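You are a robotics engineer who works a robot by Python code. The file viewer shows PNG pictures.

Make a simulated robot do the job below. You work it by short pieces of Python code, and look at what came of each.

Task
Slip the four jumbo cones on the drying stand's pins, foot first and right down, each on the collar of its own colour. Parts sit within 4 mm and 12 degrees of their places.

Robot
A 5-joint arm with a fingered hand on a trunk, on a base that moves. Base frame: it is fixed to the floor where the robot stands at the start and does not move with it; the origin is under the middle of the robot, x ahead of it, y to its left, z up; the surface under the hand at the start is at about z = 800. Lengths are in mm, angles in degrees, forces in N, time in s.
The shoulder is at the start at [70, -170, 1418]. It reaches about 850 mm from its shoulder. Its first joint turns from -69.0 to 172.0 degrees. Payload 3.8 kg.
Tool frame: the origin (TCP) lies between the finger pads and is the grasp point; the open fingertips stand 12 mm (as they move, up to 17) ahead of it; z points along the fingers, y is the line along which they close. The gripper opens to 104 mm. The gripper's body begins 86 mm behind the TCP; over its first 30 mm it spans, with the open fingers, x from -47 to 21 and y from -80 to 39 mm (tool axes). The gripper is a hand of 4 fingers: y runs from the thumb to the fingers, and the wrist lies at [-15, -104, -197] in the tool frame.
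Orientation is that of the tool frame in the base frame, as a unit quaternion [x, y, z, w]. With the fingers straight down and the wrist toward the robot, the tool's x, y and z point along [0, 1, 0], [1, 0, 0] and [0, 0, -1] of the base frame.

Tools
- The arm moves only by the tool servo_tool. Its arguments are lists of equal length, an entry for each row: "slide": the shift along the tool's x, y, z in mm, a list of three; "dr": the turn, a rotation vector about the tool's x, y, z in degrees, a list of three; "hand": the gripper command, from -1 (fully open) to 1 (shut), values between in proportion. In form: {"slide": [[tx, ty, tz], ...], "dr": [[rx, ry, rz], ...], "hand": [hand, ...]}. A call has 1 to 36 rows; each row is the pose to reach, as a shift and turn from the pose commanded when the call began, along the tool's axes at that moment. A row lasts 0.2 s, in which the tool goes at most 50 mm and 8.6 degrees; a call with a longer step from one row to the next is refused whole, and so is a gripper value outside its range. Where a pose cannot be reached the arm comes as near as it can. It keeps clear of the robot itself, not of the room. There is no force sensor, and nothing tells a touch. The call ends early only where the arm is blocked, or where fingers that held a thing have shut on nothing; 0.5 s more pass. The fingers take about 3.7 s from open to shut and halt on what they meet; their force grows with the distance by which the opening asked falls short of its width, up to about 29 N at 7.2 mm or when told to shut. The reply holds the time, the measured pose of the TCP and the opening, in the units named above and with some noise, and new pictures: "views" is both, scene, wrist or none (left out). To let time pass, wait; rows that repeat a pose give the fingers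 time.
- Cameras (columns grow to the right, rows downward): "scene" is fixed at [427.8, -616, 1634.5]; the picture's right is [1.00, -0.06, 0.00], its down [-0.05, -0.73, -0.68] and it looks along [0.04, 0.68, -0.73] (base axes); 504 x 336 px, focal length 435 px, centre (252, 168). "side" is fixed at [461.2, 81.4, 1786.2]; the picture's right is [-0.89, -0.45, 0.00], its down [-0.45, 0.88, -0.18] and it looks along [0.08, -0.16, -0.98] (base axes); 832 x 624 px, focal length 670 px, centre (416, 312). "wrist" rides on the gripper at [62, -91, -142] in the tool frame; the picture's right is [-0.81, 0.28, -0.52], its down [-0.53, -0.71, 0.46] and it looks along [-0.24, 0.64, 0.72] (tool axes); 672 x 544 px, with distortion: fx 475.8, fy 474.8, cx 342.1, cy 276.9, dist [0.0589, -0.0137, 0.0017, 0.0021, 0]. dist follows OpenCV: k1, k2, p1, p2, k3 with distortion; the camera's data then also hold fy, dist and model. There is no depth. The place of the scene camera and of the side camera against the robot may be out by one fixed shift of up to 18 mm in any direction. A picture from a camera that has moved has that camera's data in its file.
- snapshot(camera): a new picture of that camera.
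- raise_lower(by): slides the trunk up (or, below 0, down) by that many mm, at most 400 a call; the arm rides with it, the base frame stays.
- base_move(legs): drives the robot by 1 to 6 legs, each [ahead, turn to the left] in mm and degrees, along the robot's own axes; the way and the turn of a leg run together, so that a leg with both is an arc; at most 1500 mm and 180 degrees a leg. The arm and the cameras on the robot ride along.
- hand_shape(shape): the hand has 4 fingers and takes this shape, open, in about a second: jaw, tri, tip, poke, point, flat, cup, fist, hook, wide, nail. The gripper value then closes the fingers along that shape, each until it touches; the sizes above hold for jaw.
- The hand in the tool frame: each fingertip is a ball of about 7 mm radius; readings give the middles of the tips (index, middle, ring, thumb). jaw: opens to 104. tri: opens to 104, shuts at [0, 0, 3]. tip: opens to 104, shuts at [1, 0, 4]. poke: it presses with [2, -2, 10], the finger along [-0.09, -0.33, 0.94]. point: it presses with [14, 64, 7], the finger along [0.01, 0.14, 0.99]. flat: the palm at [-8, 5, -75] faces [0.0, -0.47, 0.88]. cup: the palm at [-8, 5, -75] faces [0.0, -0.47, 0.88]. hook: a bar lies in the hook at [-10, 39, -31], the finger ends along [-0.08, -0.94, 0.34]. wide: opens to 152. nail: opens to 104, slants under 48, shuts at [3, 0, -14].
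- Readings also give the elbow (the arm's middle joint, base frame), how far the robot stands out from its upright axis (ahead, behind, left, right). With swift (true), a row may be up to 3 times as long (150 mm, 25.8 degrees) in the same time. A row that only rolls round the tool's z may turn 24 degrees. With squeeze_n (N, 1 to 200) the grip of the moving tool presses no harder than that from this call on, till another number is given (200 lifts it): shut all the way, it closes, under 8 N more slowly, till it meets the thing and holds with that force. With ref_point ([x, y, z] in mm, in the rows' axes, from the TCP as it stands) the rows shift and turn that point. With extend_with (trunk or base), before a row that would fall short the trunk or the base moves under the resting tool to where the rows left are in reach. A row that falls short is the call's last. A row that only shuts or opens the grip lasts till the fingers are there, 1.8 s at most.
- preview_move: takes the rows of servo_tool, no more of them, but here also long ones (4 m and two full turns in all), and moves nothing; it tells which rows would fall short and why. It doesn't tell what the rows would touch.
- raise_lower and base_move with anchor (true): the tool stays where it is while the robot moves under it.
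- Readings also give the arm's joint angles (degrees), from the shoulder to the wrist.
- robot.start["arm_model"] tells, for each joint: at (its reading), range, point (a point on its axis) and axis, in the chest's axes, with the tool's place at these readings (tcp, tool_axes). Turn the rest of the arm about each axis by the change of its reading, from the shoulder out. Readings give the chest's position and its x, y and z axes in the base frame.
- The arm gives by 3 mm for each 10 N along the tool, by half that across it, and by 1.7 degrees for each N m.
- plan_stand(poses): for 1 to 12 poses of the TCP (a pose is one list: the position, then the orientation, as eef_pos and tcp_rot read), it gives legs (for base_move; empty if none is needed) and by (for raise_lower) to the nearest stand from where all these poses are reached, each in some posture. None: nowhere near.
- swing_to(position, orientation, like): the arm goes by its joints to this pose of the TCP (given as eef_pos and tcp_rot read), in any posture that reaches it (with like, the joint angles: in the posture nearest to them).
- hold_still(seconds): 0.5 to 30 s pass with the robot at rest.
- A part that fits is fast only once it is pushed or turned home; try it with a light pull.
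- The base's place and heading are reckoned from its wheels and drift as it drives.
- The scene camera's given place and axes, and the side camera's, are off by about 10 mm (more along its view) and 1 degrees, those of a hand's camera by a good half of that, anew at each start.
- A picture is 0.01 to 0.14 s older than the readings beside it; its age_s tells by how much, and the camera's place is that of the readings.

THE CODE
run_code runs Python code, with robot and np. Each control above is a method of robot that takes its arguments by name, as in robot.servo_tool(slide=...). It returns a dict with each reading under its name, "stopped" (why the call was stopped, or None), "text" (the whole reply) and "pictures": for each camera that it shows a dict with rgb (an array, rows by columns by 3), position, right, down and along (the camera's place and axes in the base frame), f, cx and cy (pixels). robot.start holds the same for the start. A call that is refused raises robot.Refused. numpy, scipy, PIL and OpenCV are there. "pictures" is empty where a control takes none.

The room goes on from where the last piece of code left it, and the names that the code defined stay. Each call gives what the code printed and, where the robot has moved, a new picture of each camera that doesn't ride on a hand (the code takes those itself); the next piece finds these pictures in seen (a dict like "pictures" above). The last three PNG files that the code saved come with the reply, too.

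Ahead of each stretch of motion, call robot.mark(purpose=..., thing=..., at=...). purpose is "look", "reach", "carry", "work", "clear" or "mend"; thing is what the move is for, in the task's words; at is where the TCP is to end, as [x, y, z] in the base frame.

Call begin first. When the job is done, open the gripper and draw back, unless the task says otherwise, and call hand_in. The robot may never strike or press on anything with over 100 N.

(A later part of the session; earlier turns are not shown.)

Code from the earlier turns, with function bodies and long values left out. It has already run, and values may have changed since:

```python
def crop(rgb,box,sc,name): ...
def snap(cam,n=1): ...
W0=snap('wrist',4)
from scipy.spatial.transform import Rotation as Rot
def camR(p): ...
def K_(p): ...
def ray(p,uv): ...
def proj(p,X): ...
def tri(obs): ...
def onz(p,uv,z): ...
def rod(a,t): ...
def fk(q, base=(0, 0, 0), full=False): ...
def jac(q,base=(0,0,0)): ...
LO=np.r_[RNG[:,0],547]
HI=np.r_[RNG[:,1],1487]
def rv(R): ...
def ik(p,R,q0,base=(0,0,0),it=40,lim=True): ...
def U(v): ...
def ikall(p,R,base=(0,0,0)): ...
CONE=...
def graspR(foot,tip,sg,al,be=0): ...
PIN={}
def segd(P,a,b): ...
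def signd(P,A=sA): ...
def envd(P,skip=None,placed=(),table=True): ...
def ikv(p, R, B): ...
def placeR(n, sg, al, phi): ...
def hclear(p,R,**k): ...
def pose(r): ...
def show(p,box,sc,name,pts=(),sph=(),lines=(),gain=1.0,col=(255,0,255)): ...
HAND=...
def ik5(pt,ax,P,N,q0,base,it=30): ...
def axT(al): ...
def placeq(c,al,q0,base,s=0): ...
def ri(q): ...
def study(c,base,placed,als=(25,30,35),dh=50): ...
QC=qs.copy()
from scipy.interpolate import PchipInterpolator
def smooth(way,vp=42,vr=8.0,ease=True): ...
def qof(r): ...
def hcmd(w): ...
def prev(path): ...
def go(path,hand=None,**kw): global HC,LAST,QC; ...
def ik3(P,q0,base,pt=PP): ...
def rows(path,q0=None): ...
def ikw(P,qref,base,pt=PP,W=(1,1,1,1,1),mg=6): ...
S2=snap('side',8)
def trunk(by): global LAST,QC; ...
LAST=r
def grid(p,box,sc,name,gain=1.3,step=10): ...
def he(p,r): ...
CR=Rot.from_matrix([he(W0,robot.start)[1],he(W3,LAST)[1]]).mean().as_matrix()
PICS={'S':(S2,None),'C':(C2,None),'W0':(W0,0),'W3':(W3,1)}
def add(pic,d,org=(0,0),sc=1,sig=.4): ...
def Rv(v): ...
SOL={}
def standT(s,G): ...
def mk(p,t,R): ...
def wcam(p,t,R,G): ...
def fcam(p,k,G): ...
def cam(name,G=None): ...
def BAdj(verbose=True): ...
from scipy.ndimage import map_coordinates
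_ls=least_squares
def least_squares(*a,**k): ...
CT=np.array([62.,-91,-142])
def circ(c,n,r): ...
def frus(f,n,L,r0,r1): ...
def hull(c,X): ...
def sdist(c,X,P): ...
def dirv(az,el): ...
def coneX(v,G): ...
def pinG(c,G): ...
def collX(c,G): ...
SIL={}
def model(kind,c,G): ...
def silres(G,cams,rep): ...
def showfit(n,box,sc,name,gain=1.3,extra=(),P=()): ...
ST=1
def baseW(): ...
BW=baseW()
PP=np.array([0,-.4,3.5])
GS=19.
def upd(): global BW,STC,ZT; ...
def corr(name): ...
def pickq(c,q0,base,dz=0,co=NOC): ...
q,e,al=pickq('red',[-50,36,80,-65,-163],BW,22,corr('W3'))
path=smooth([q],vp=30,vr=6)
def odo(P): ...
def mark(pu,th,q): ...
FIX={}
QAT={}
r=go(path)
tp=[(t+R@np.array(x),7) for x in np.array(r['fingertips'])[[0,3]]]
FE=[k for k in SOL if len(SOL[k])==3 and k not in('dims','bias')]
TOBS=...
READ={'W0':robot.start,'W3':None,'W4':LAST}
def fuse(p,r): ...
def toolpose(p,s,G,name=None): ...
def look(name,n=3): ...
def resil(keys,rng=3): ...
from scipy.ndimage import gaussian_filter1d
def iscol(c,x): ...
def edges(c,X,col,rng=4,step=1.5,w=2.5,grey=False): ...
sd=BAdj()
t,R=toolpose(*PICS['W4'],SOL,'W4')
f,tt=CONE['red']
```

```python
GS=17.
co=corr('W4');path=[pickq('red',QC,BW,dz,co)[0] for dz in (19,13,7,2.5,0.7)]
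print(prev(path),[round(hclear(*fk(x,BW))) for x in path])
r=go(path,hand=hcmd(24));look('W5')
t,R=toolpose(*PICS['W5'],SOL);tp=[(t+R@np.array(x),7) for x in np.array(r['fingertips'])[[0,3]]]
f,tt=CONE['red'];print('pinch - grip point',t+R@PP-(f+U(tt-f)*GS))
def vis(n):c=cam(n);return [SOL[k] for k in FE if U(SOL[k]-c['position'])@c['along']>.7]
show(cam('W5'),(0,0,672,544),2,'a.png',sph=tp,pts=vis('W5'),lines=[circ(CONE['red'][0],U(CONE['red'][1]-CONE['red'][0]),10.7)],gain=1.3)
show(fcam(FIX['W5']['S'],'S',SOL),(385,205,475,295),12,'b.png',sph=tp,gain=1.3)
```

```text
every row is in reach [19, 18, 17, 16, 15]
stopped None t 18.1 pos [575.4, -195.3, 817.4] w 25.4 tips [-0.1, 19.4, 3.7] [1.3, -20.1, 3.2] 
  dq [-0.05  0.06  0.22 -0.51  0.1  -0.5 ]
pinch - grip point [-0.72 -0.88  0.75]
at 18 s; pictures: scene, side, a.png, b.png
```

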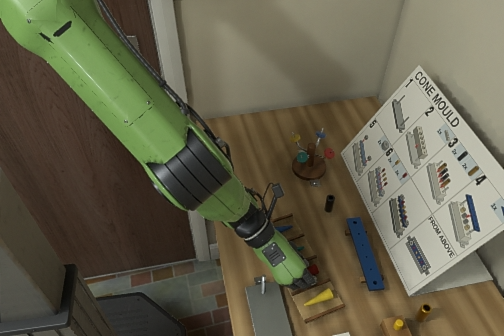

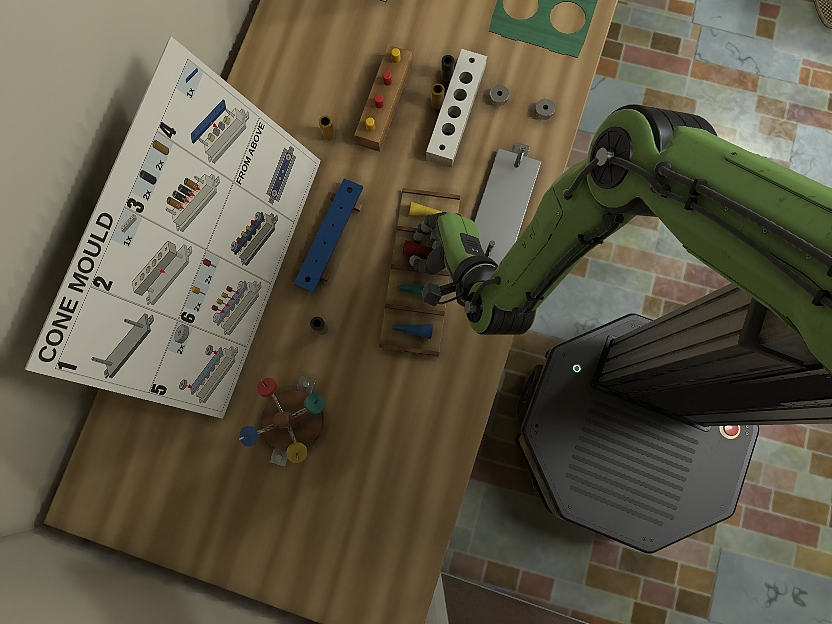

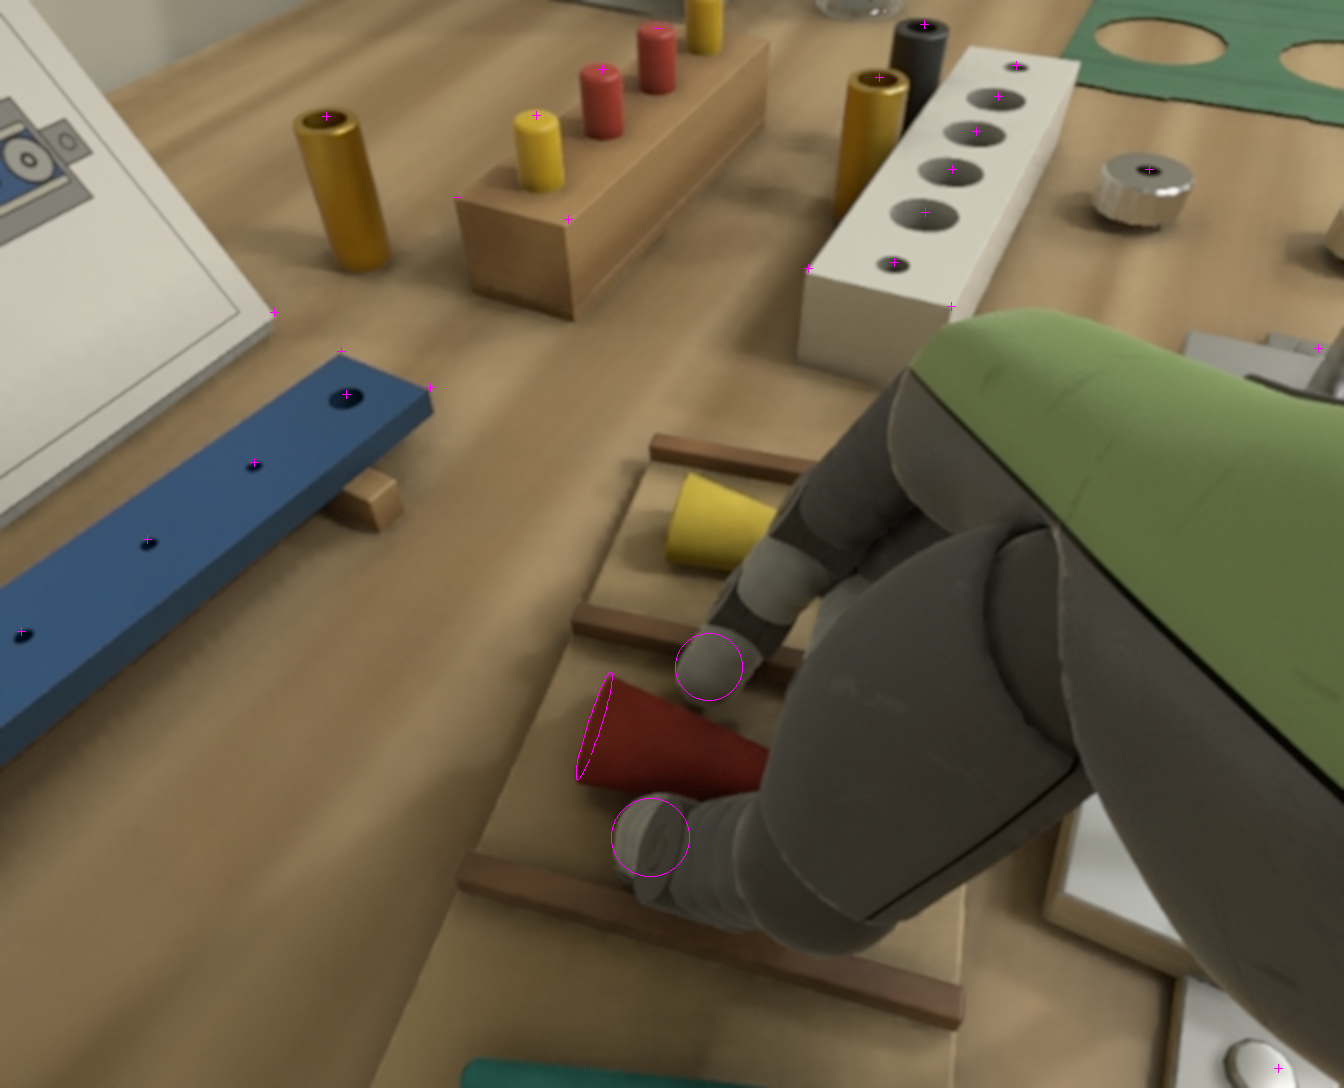

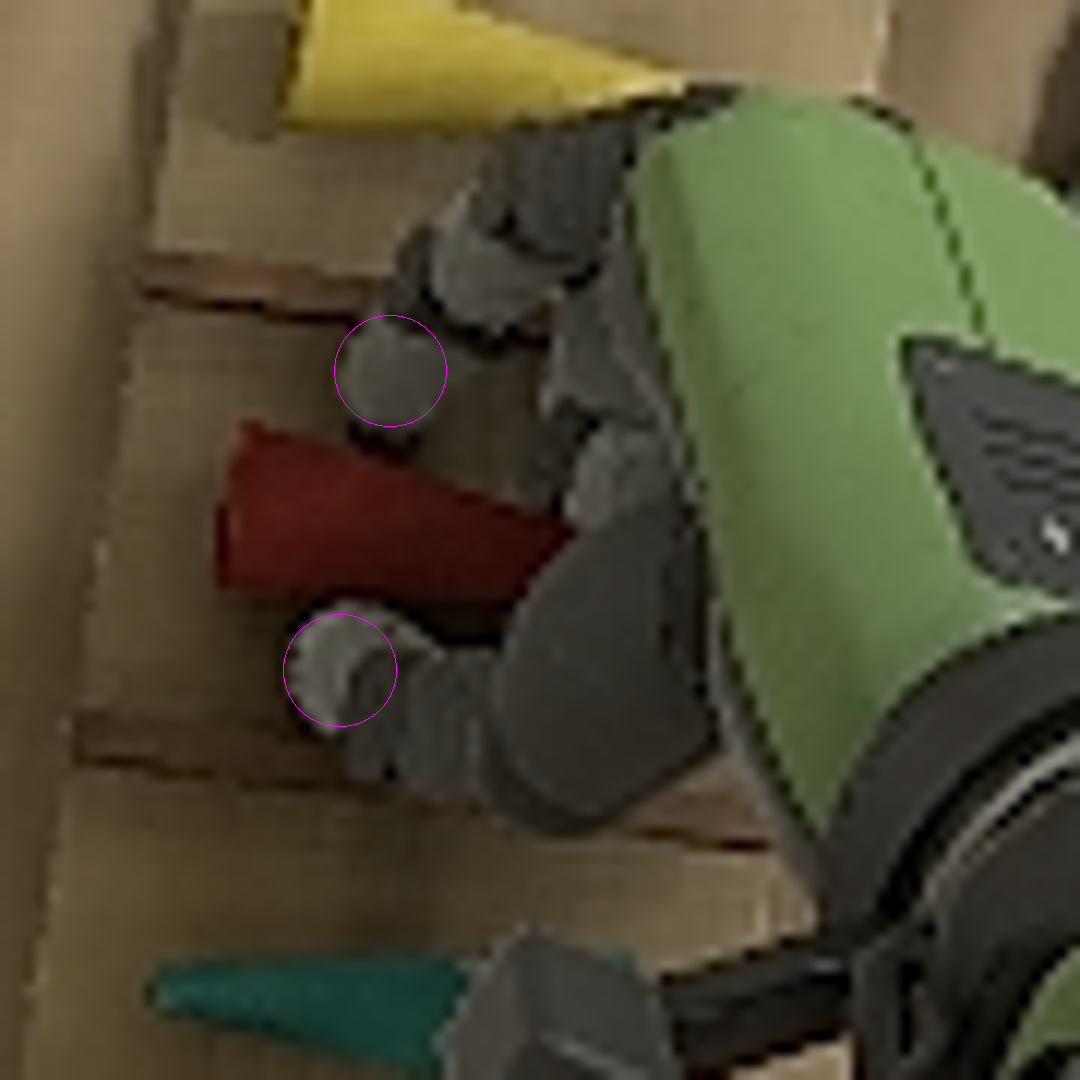

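```python
r=go([QC],hand=1,squeeze_n=7);look('W6')
t,R=toolpose(*PICS['W6'],SOL);tp=[(t+R@np.array(x),7) for x in np.array(r['fingertips'])[[0,3]]]
show(cam('W6'),(240,280,440,480),5,'a.png',sph=tp,lines=[circ(CONE['red'][0],U(CONE['red'][1]-CONE['red'][0]),10.7)],gain=1.4)
show(fcam(FIX['W6']['S'],'S',SOL),(385,205,475,295),10,'b.png',sph=tp,gain=1.4)
```

```text
stopped None t 19.6 pos [574.2, -193.8, 817.9] w 13.6 tips [0.7, 10.8, 4.3] [1.8, -14.7, 2.9] 
  dq [-0.05  0.06  0.22 -0.31  0.2  -0.6 ]
at 20 s; pictures: scene, side, a.png, b.png
```

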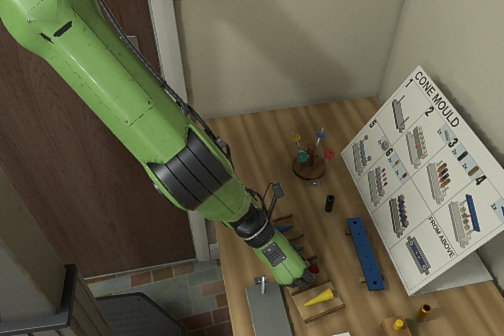

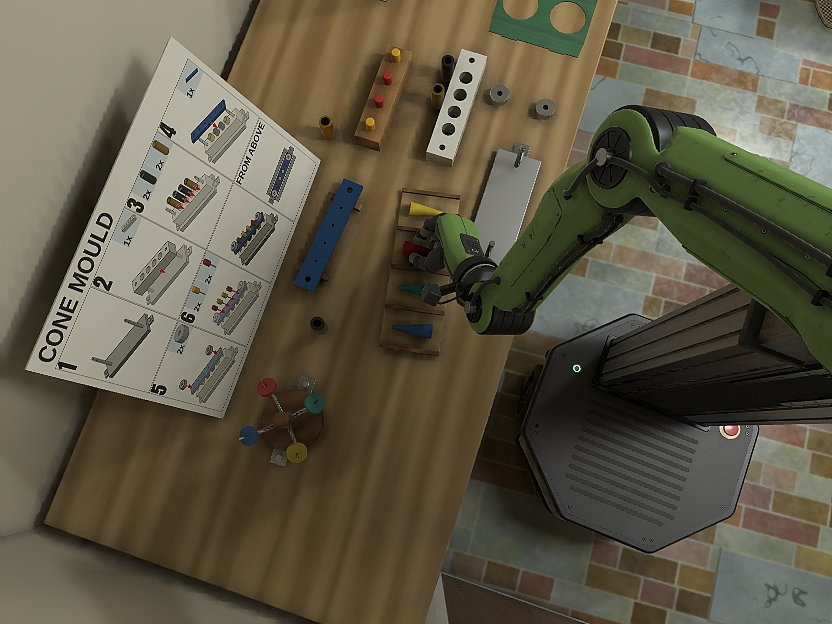

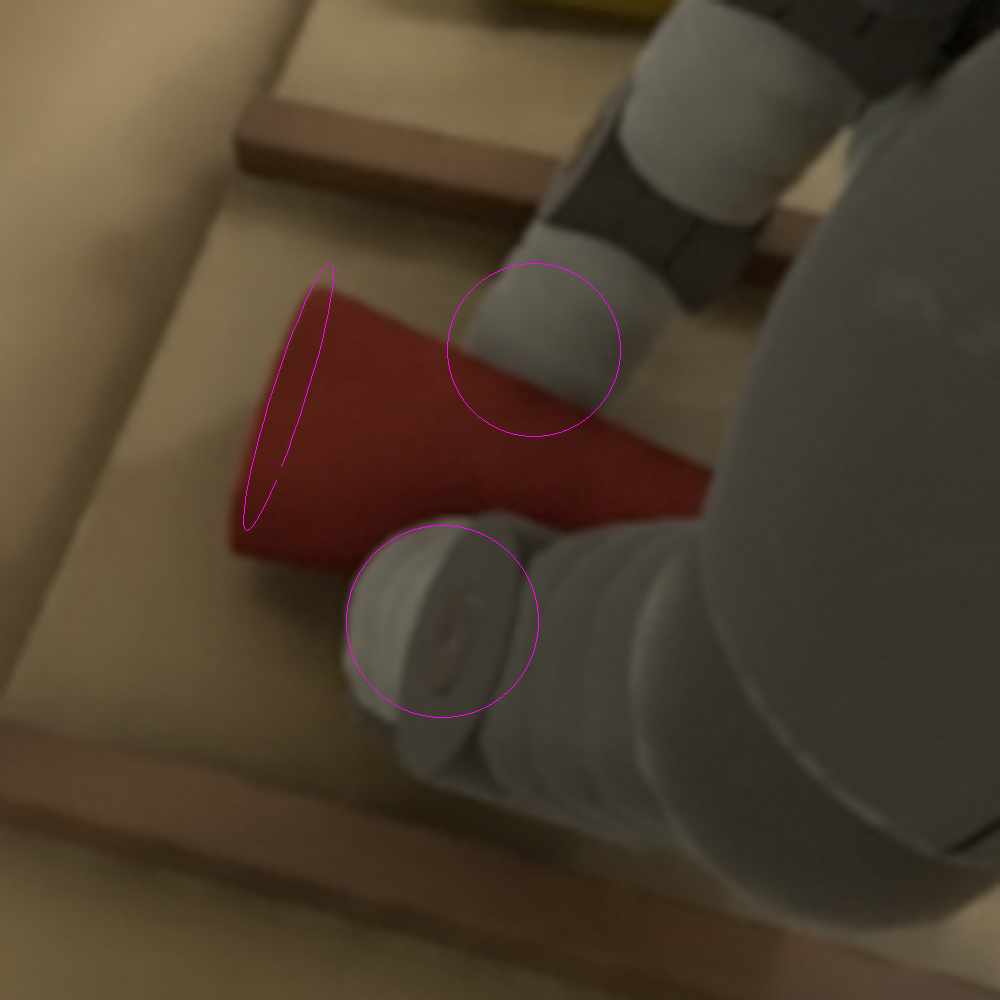

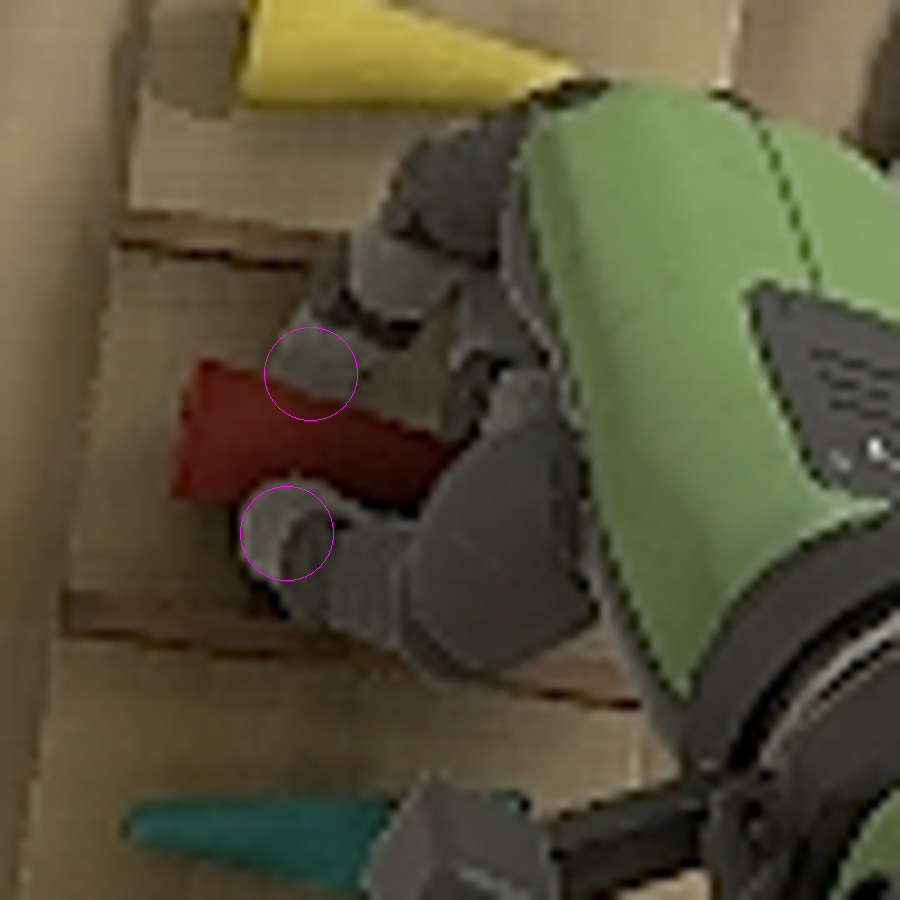

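```python
HELD=np.array([[12,-2,9,11],[0,-2,3,10],[-18,-2,-5,7],[-36,-2,-13,4],[0,16,3,8],[0,-18,3,8]],float)
ALLS=np.vstack([HAND,HELD])
def aclear(q,placed=(),skip=None,S=ALLS):
    p,R,P,A=fk(q,BW,True);X=np.vstack([p+S[:,:3]@R.T,P[2]+(P[3]-P[2])*np.linspace(0,.8,4)[:,None]]);rr=np.r_[S[:,3],70,60,52,48]
    return (envd(X,placed=placed,skip=skip)-rr).min()
def planvia(qa,qb,placed=(),want=45,nv=2):
    ts=np.linspace(0,1,nv+2);tt=np.linspace(0,1,30);ca,cb=aclear(qa,placed),aclear(qb,placed)
    need=np.minimum(want,np.minimum(ca-1+tt*150,cb-1+(1-tt)*150));lin=qa+(qb-qa)*ts[:,None]
    def W(x):w=lin.copy();w[1:-1,:5]+=x.reshape(nv,5);return w
    def f(x):
        Q=PchipInterpolator(ts,W(x))(tt);P=np.array([fk(q,BW)[0] for q in Q])
        return np.r_[x*.5,np.diff(P,axis=0).ravel()*.5,np.maximum(need-[aclear(q,placed) for q in Q],0)*3,np.maximum(LO[:5]+4-Q[:,:5],0).ravel()*10,np.maximum(Q[:,:5]-HI[:5]+4,0).ravel()*10]
    return list(W(_ls(f,np.zeros(nv*5),max_nfev=30,diff_step=None).x)[1:])
def report(path,placed=(),k=2):
    for q in path[::-1][::k][::-1]:
        p,R=fk(q,BW);c=wcam(W0,p,R,SOL);print(ri(q[:5]),ri(p),'clr',round(aclear(q,placed)),'stand px',ri(proj(c,SOL['stand'][:3])[0]) if U(SOL['stand'][:3]-c['position'])@c['along']>.6 else '')
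qpl,e,ph=placeq('red',33,[-28,54,71,-47,56,QC[5]],BW)
mark('carry','red jumbo cone',qpl)
path=[pickq('red',QC,BW,dz,co)[0] for dz in (6,16,28,38)]
r=go(path);look('W7')
t,R=toolpose(*PICS['W7'],SOL);tp=[(t+R@np.array(x),7) for x in np.array(r['fingertips'])[[0,3]]]
show(cam('W7'),(240,280,440,480),5,'a.png',sph=tp,gain=1.4)
show(fcam(FIX['W7']['S'],'S',SOL),(385,205,475,295),10,'b.png',sph=tp,gain=1.4)
qb,e,ph=placeq('red',33,qpl,BW,45);print(qb,e,ph)
path=smooth(planvia(QC,qb),vr=7.8);print(len(path));report(path)
```

```text
stopped None t 20.8 pos [574.6, -194.9, 853.8] w 13.7 tips [1.2, 12.5, 4.7] [1.5, -15.6, 3.2] 
  dq [-0.19 -0.04  0.3  -0.14  0.03 -0.5 ]
[ -40.65   64.05   78.69  -46.14   68.52 1448.  ] 4.843238560585036e-06 145.54394293702526
31
[-51, 38, 82, -69, -157] [592, -164, 857] clr 28 stand px 
[-51, 40, 82, -66, -141] [609, -144, 867] clr 37 stand px 
[-50, 42, 82, -64, -126] [624, -127, 877] clr 49 stand px 
[-50, 44, 82, -61, -110] [638, -111, 887] clr 50 stand px 
[-49, 46, 82, -60, -95] [650, -98, 897] clr 54 stand px 
[-49, 47, 81, -60, -80] [661, -88, 908] clr 61 stand px 
[-47, 49, 81, -59, -65] [672, -77, 917] clr 60 stand px [822, 657]
[-45, 51, 80, -59, -50] [682, -63, 925] clr 46 stand px [851, 476]
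[-43, 52, 79, -59, -36] [691, -49, 932] clr 48 stand px [843, 308]
[-42, 54, 78, -59, -21] [699, -36, 938] clr 48 stand px [799, 154]
[-41, 55, 78, -59, -6] [704, -24, 943] clr 57 stand px [720, 22]
[-41, 57, 78, -58, 10] [708, -9, 945] clr 55 stand px [595, -68]
[-41, 59, 78, -56, 26] [709, 12, 945] clr 47 stand px [433, -90]
[-41, 61, 78, -53, 41] [708, 38, 944] clr 41 stand px [271, -29]
[-41, 63, 78, -49, 57] [703, 69, 944] clr 38 stand px [149, 103]
[-41, 64, 79, -46, 69] [697, 95, 945] clr 21 stand px [104, 228]
at 21 s; pictures: scene, side, a.png, b.png
```

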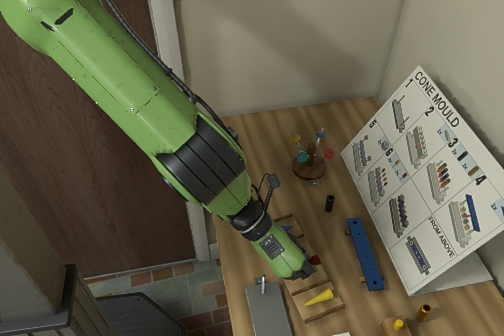

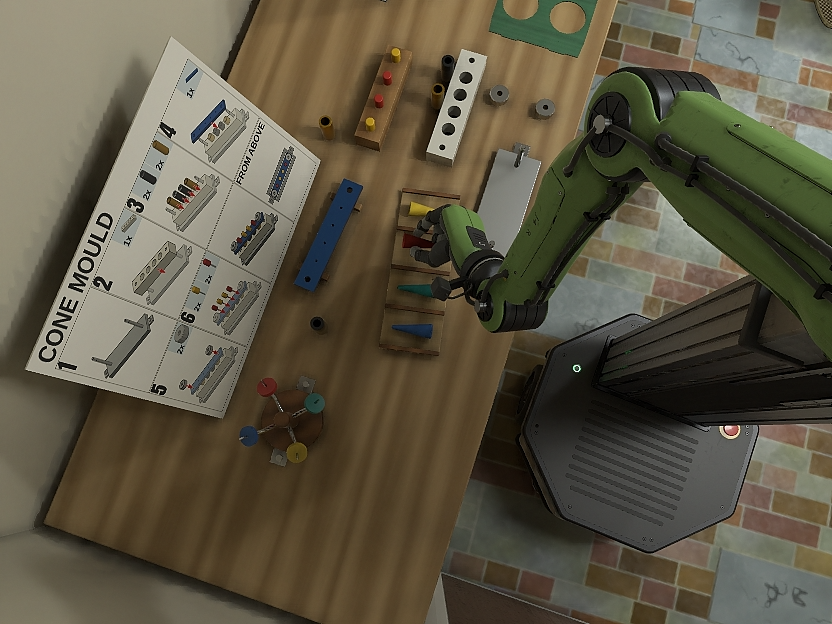

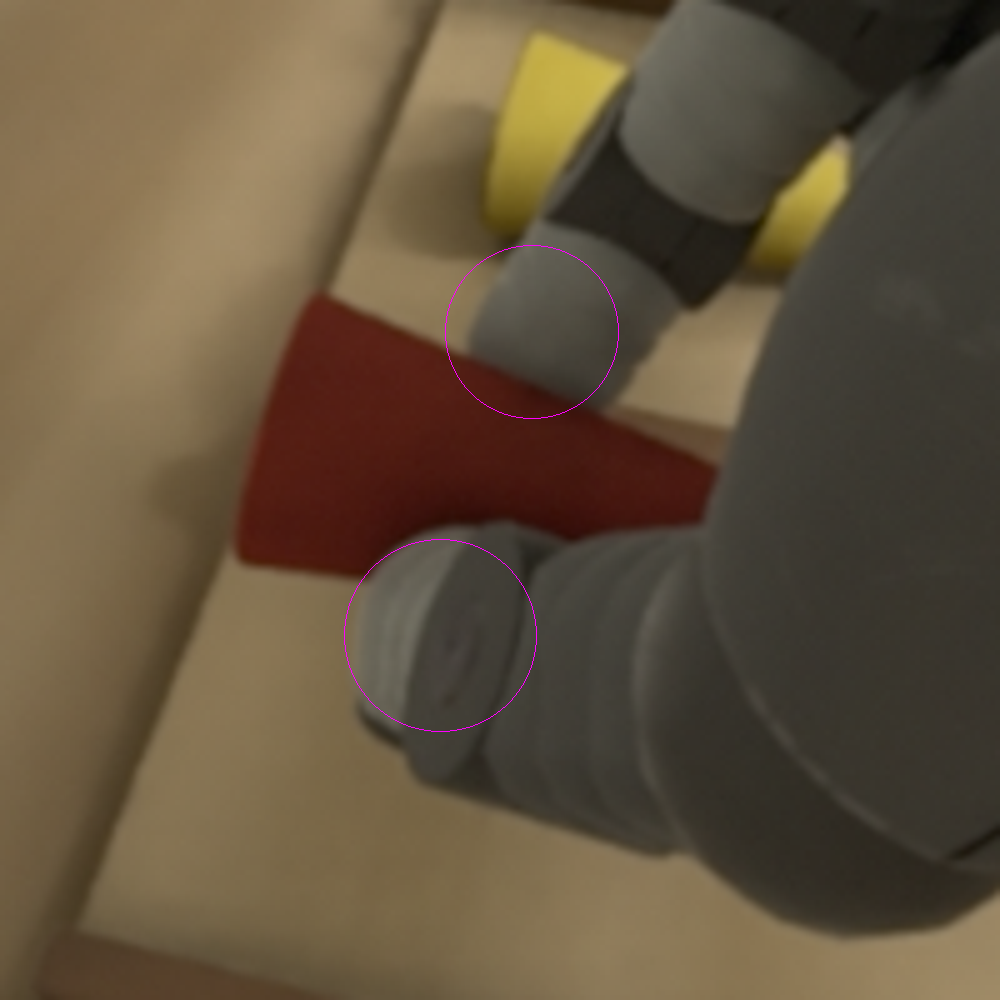

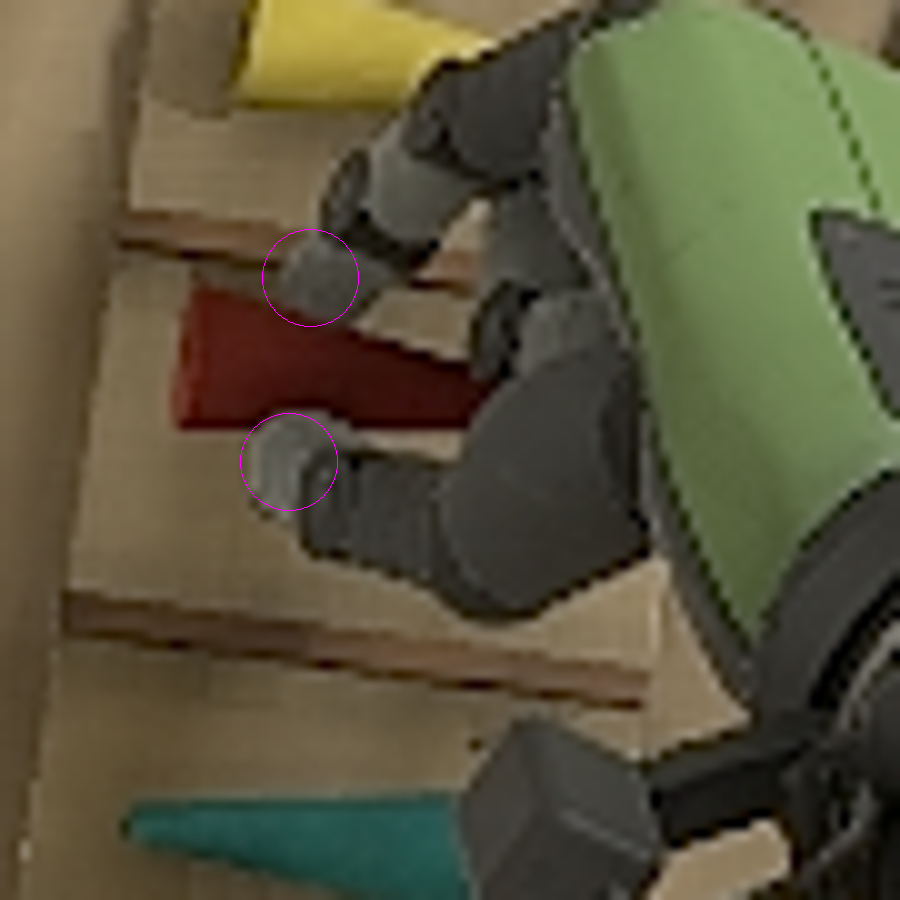

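```python
pv=prev(path);print(pv)
assert pv.startswith('every')
r=go(path);look('W8',4)
t,R=toolpose(*PICS['W8'],SOL);tp=[(t+R@np.array(x),7) for x in np.array(r['fingertips'])[[0,3]]]
L=[circ(*PIN[c],13) for c in PIN]+[np.array([PIN[c][0],PIN[c][0]+PIN[c][1]*18]) for c in PIN]
show(cam('W8'),(0,0,672,544),2,'a.png',pts=vis('W8'),lines=L,gain=1.3)
show(fcam(FIX['W8']['S'],'S',SOL),(210,330,350,470),7,'b.png',sph=tp,gain=1.4)
show(fcam(FIX['W8']['C'],'C',SOL),(280,100,380,200),10,'c.png',sph=tp,gain=1.4)
```

```text
every row is in reach
stopped None t 27.4 pos [699.7, 61.7, 944.4] w 13.7 tips [1.2, 12.5, 4.7] [1.5, -15.6, 3.2] 
  dq [ 0.05 -0.05  0.11 -0.26  0.08 -0.5 ]
at 27 s; pictures: scene, side, a.png, b.png, c.png
```

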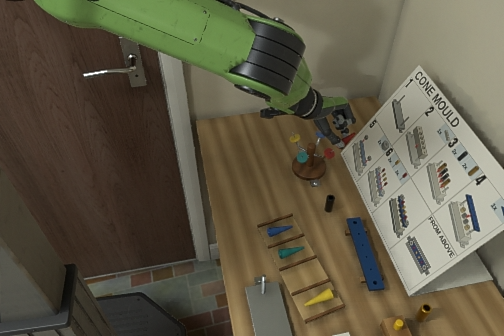

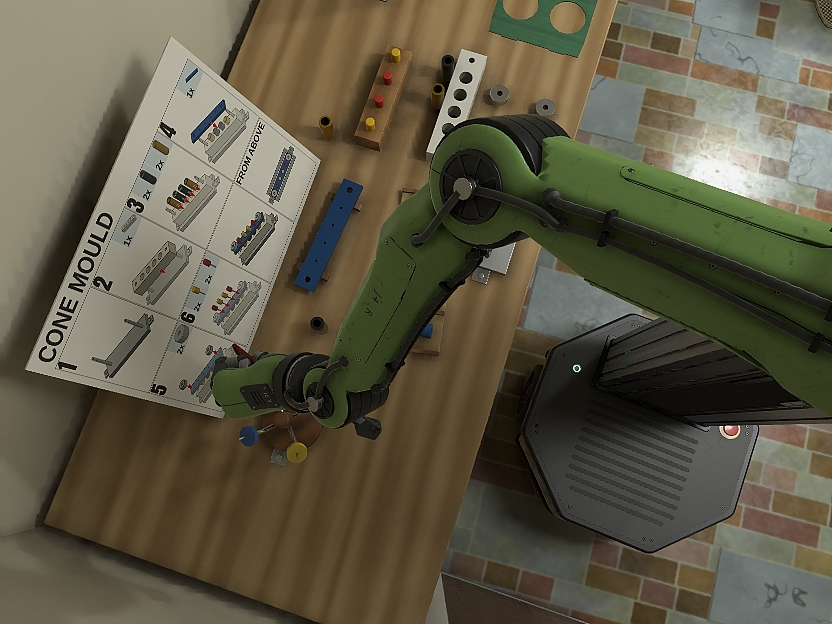

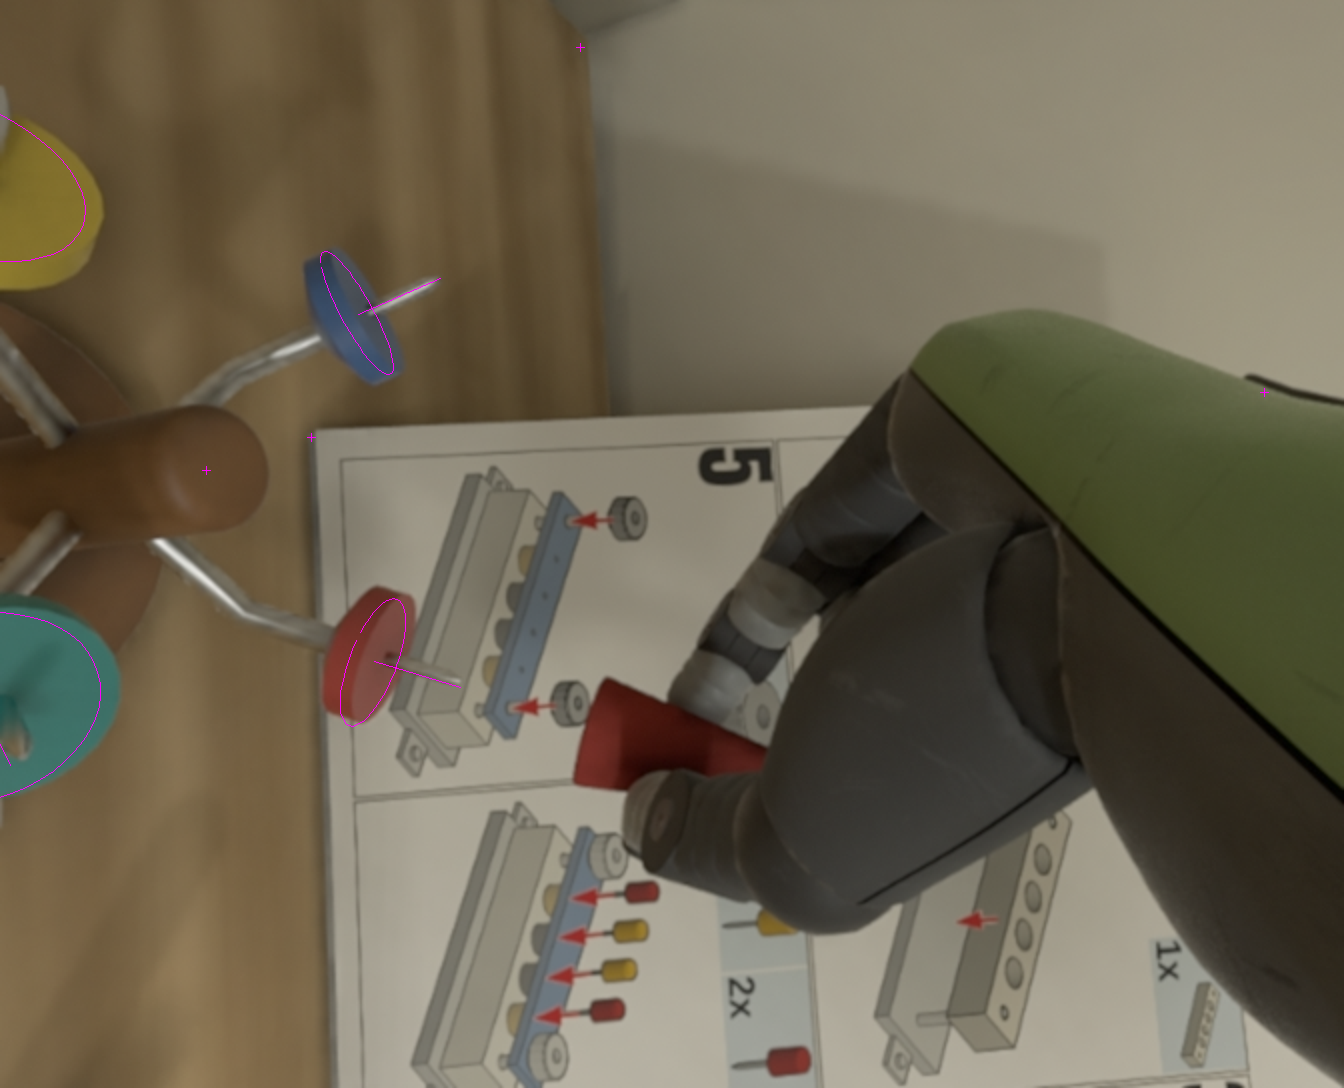

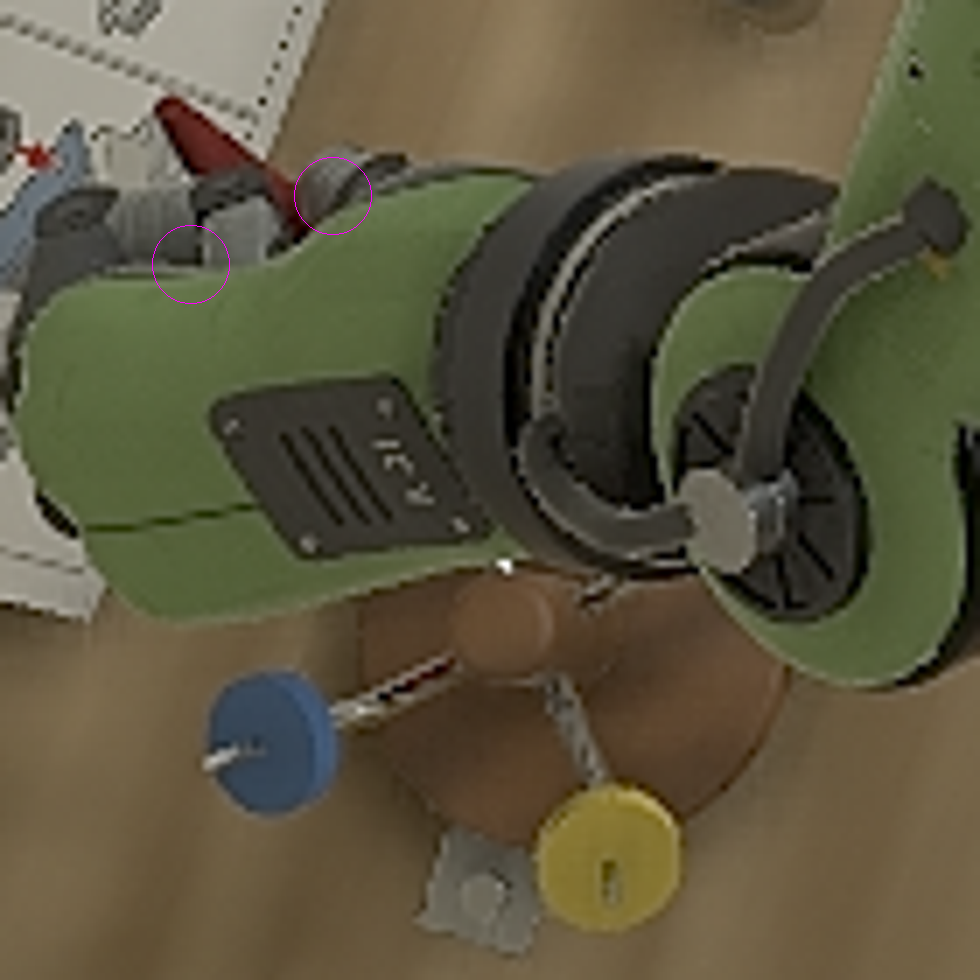

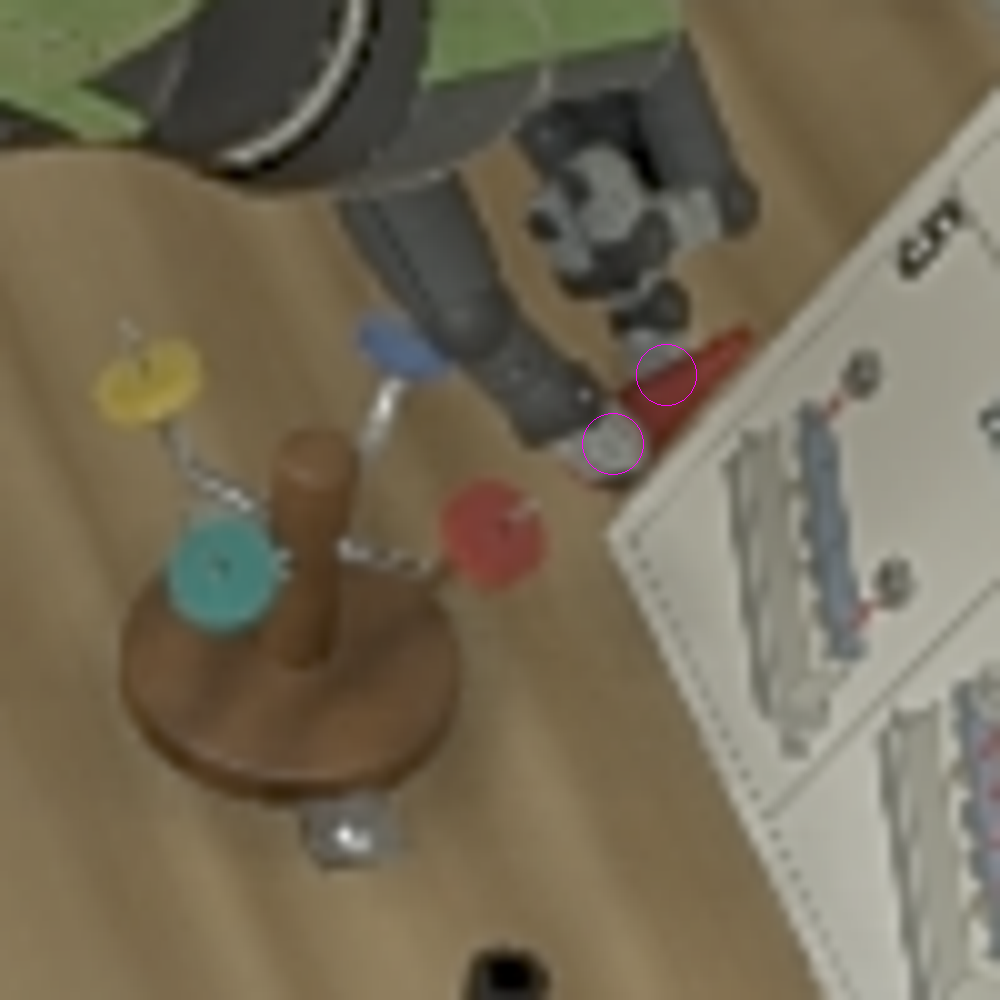

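```python
grid(PICS['W8'][0],(150,280,250,370),12,'a.png');grid(PICS['W8'][0],(140,115,240,205),12,'b.png');grid(S2,(232,370,332,470),12,'c.png')
```

```text
at 27 s; pictures: a.png, b.png, c.png
```

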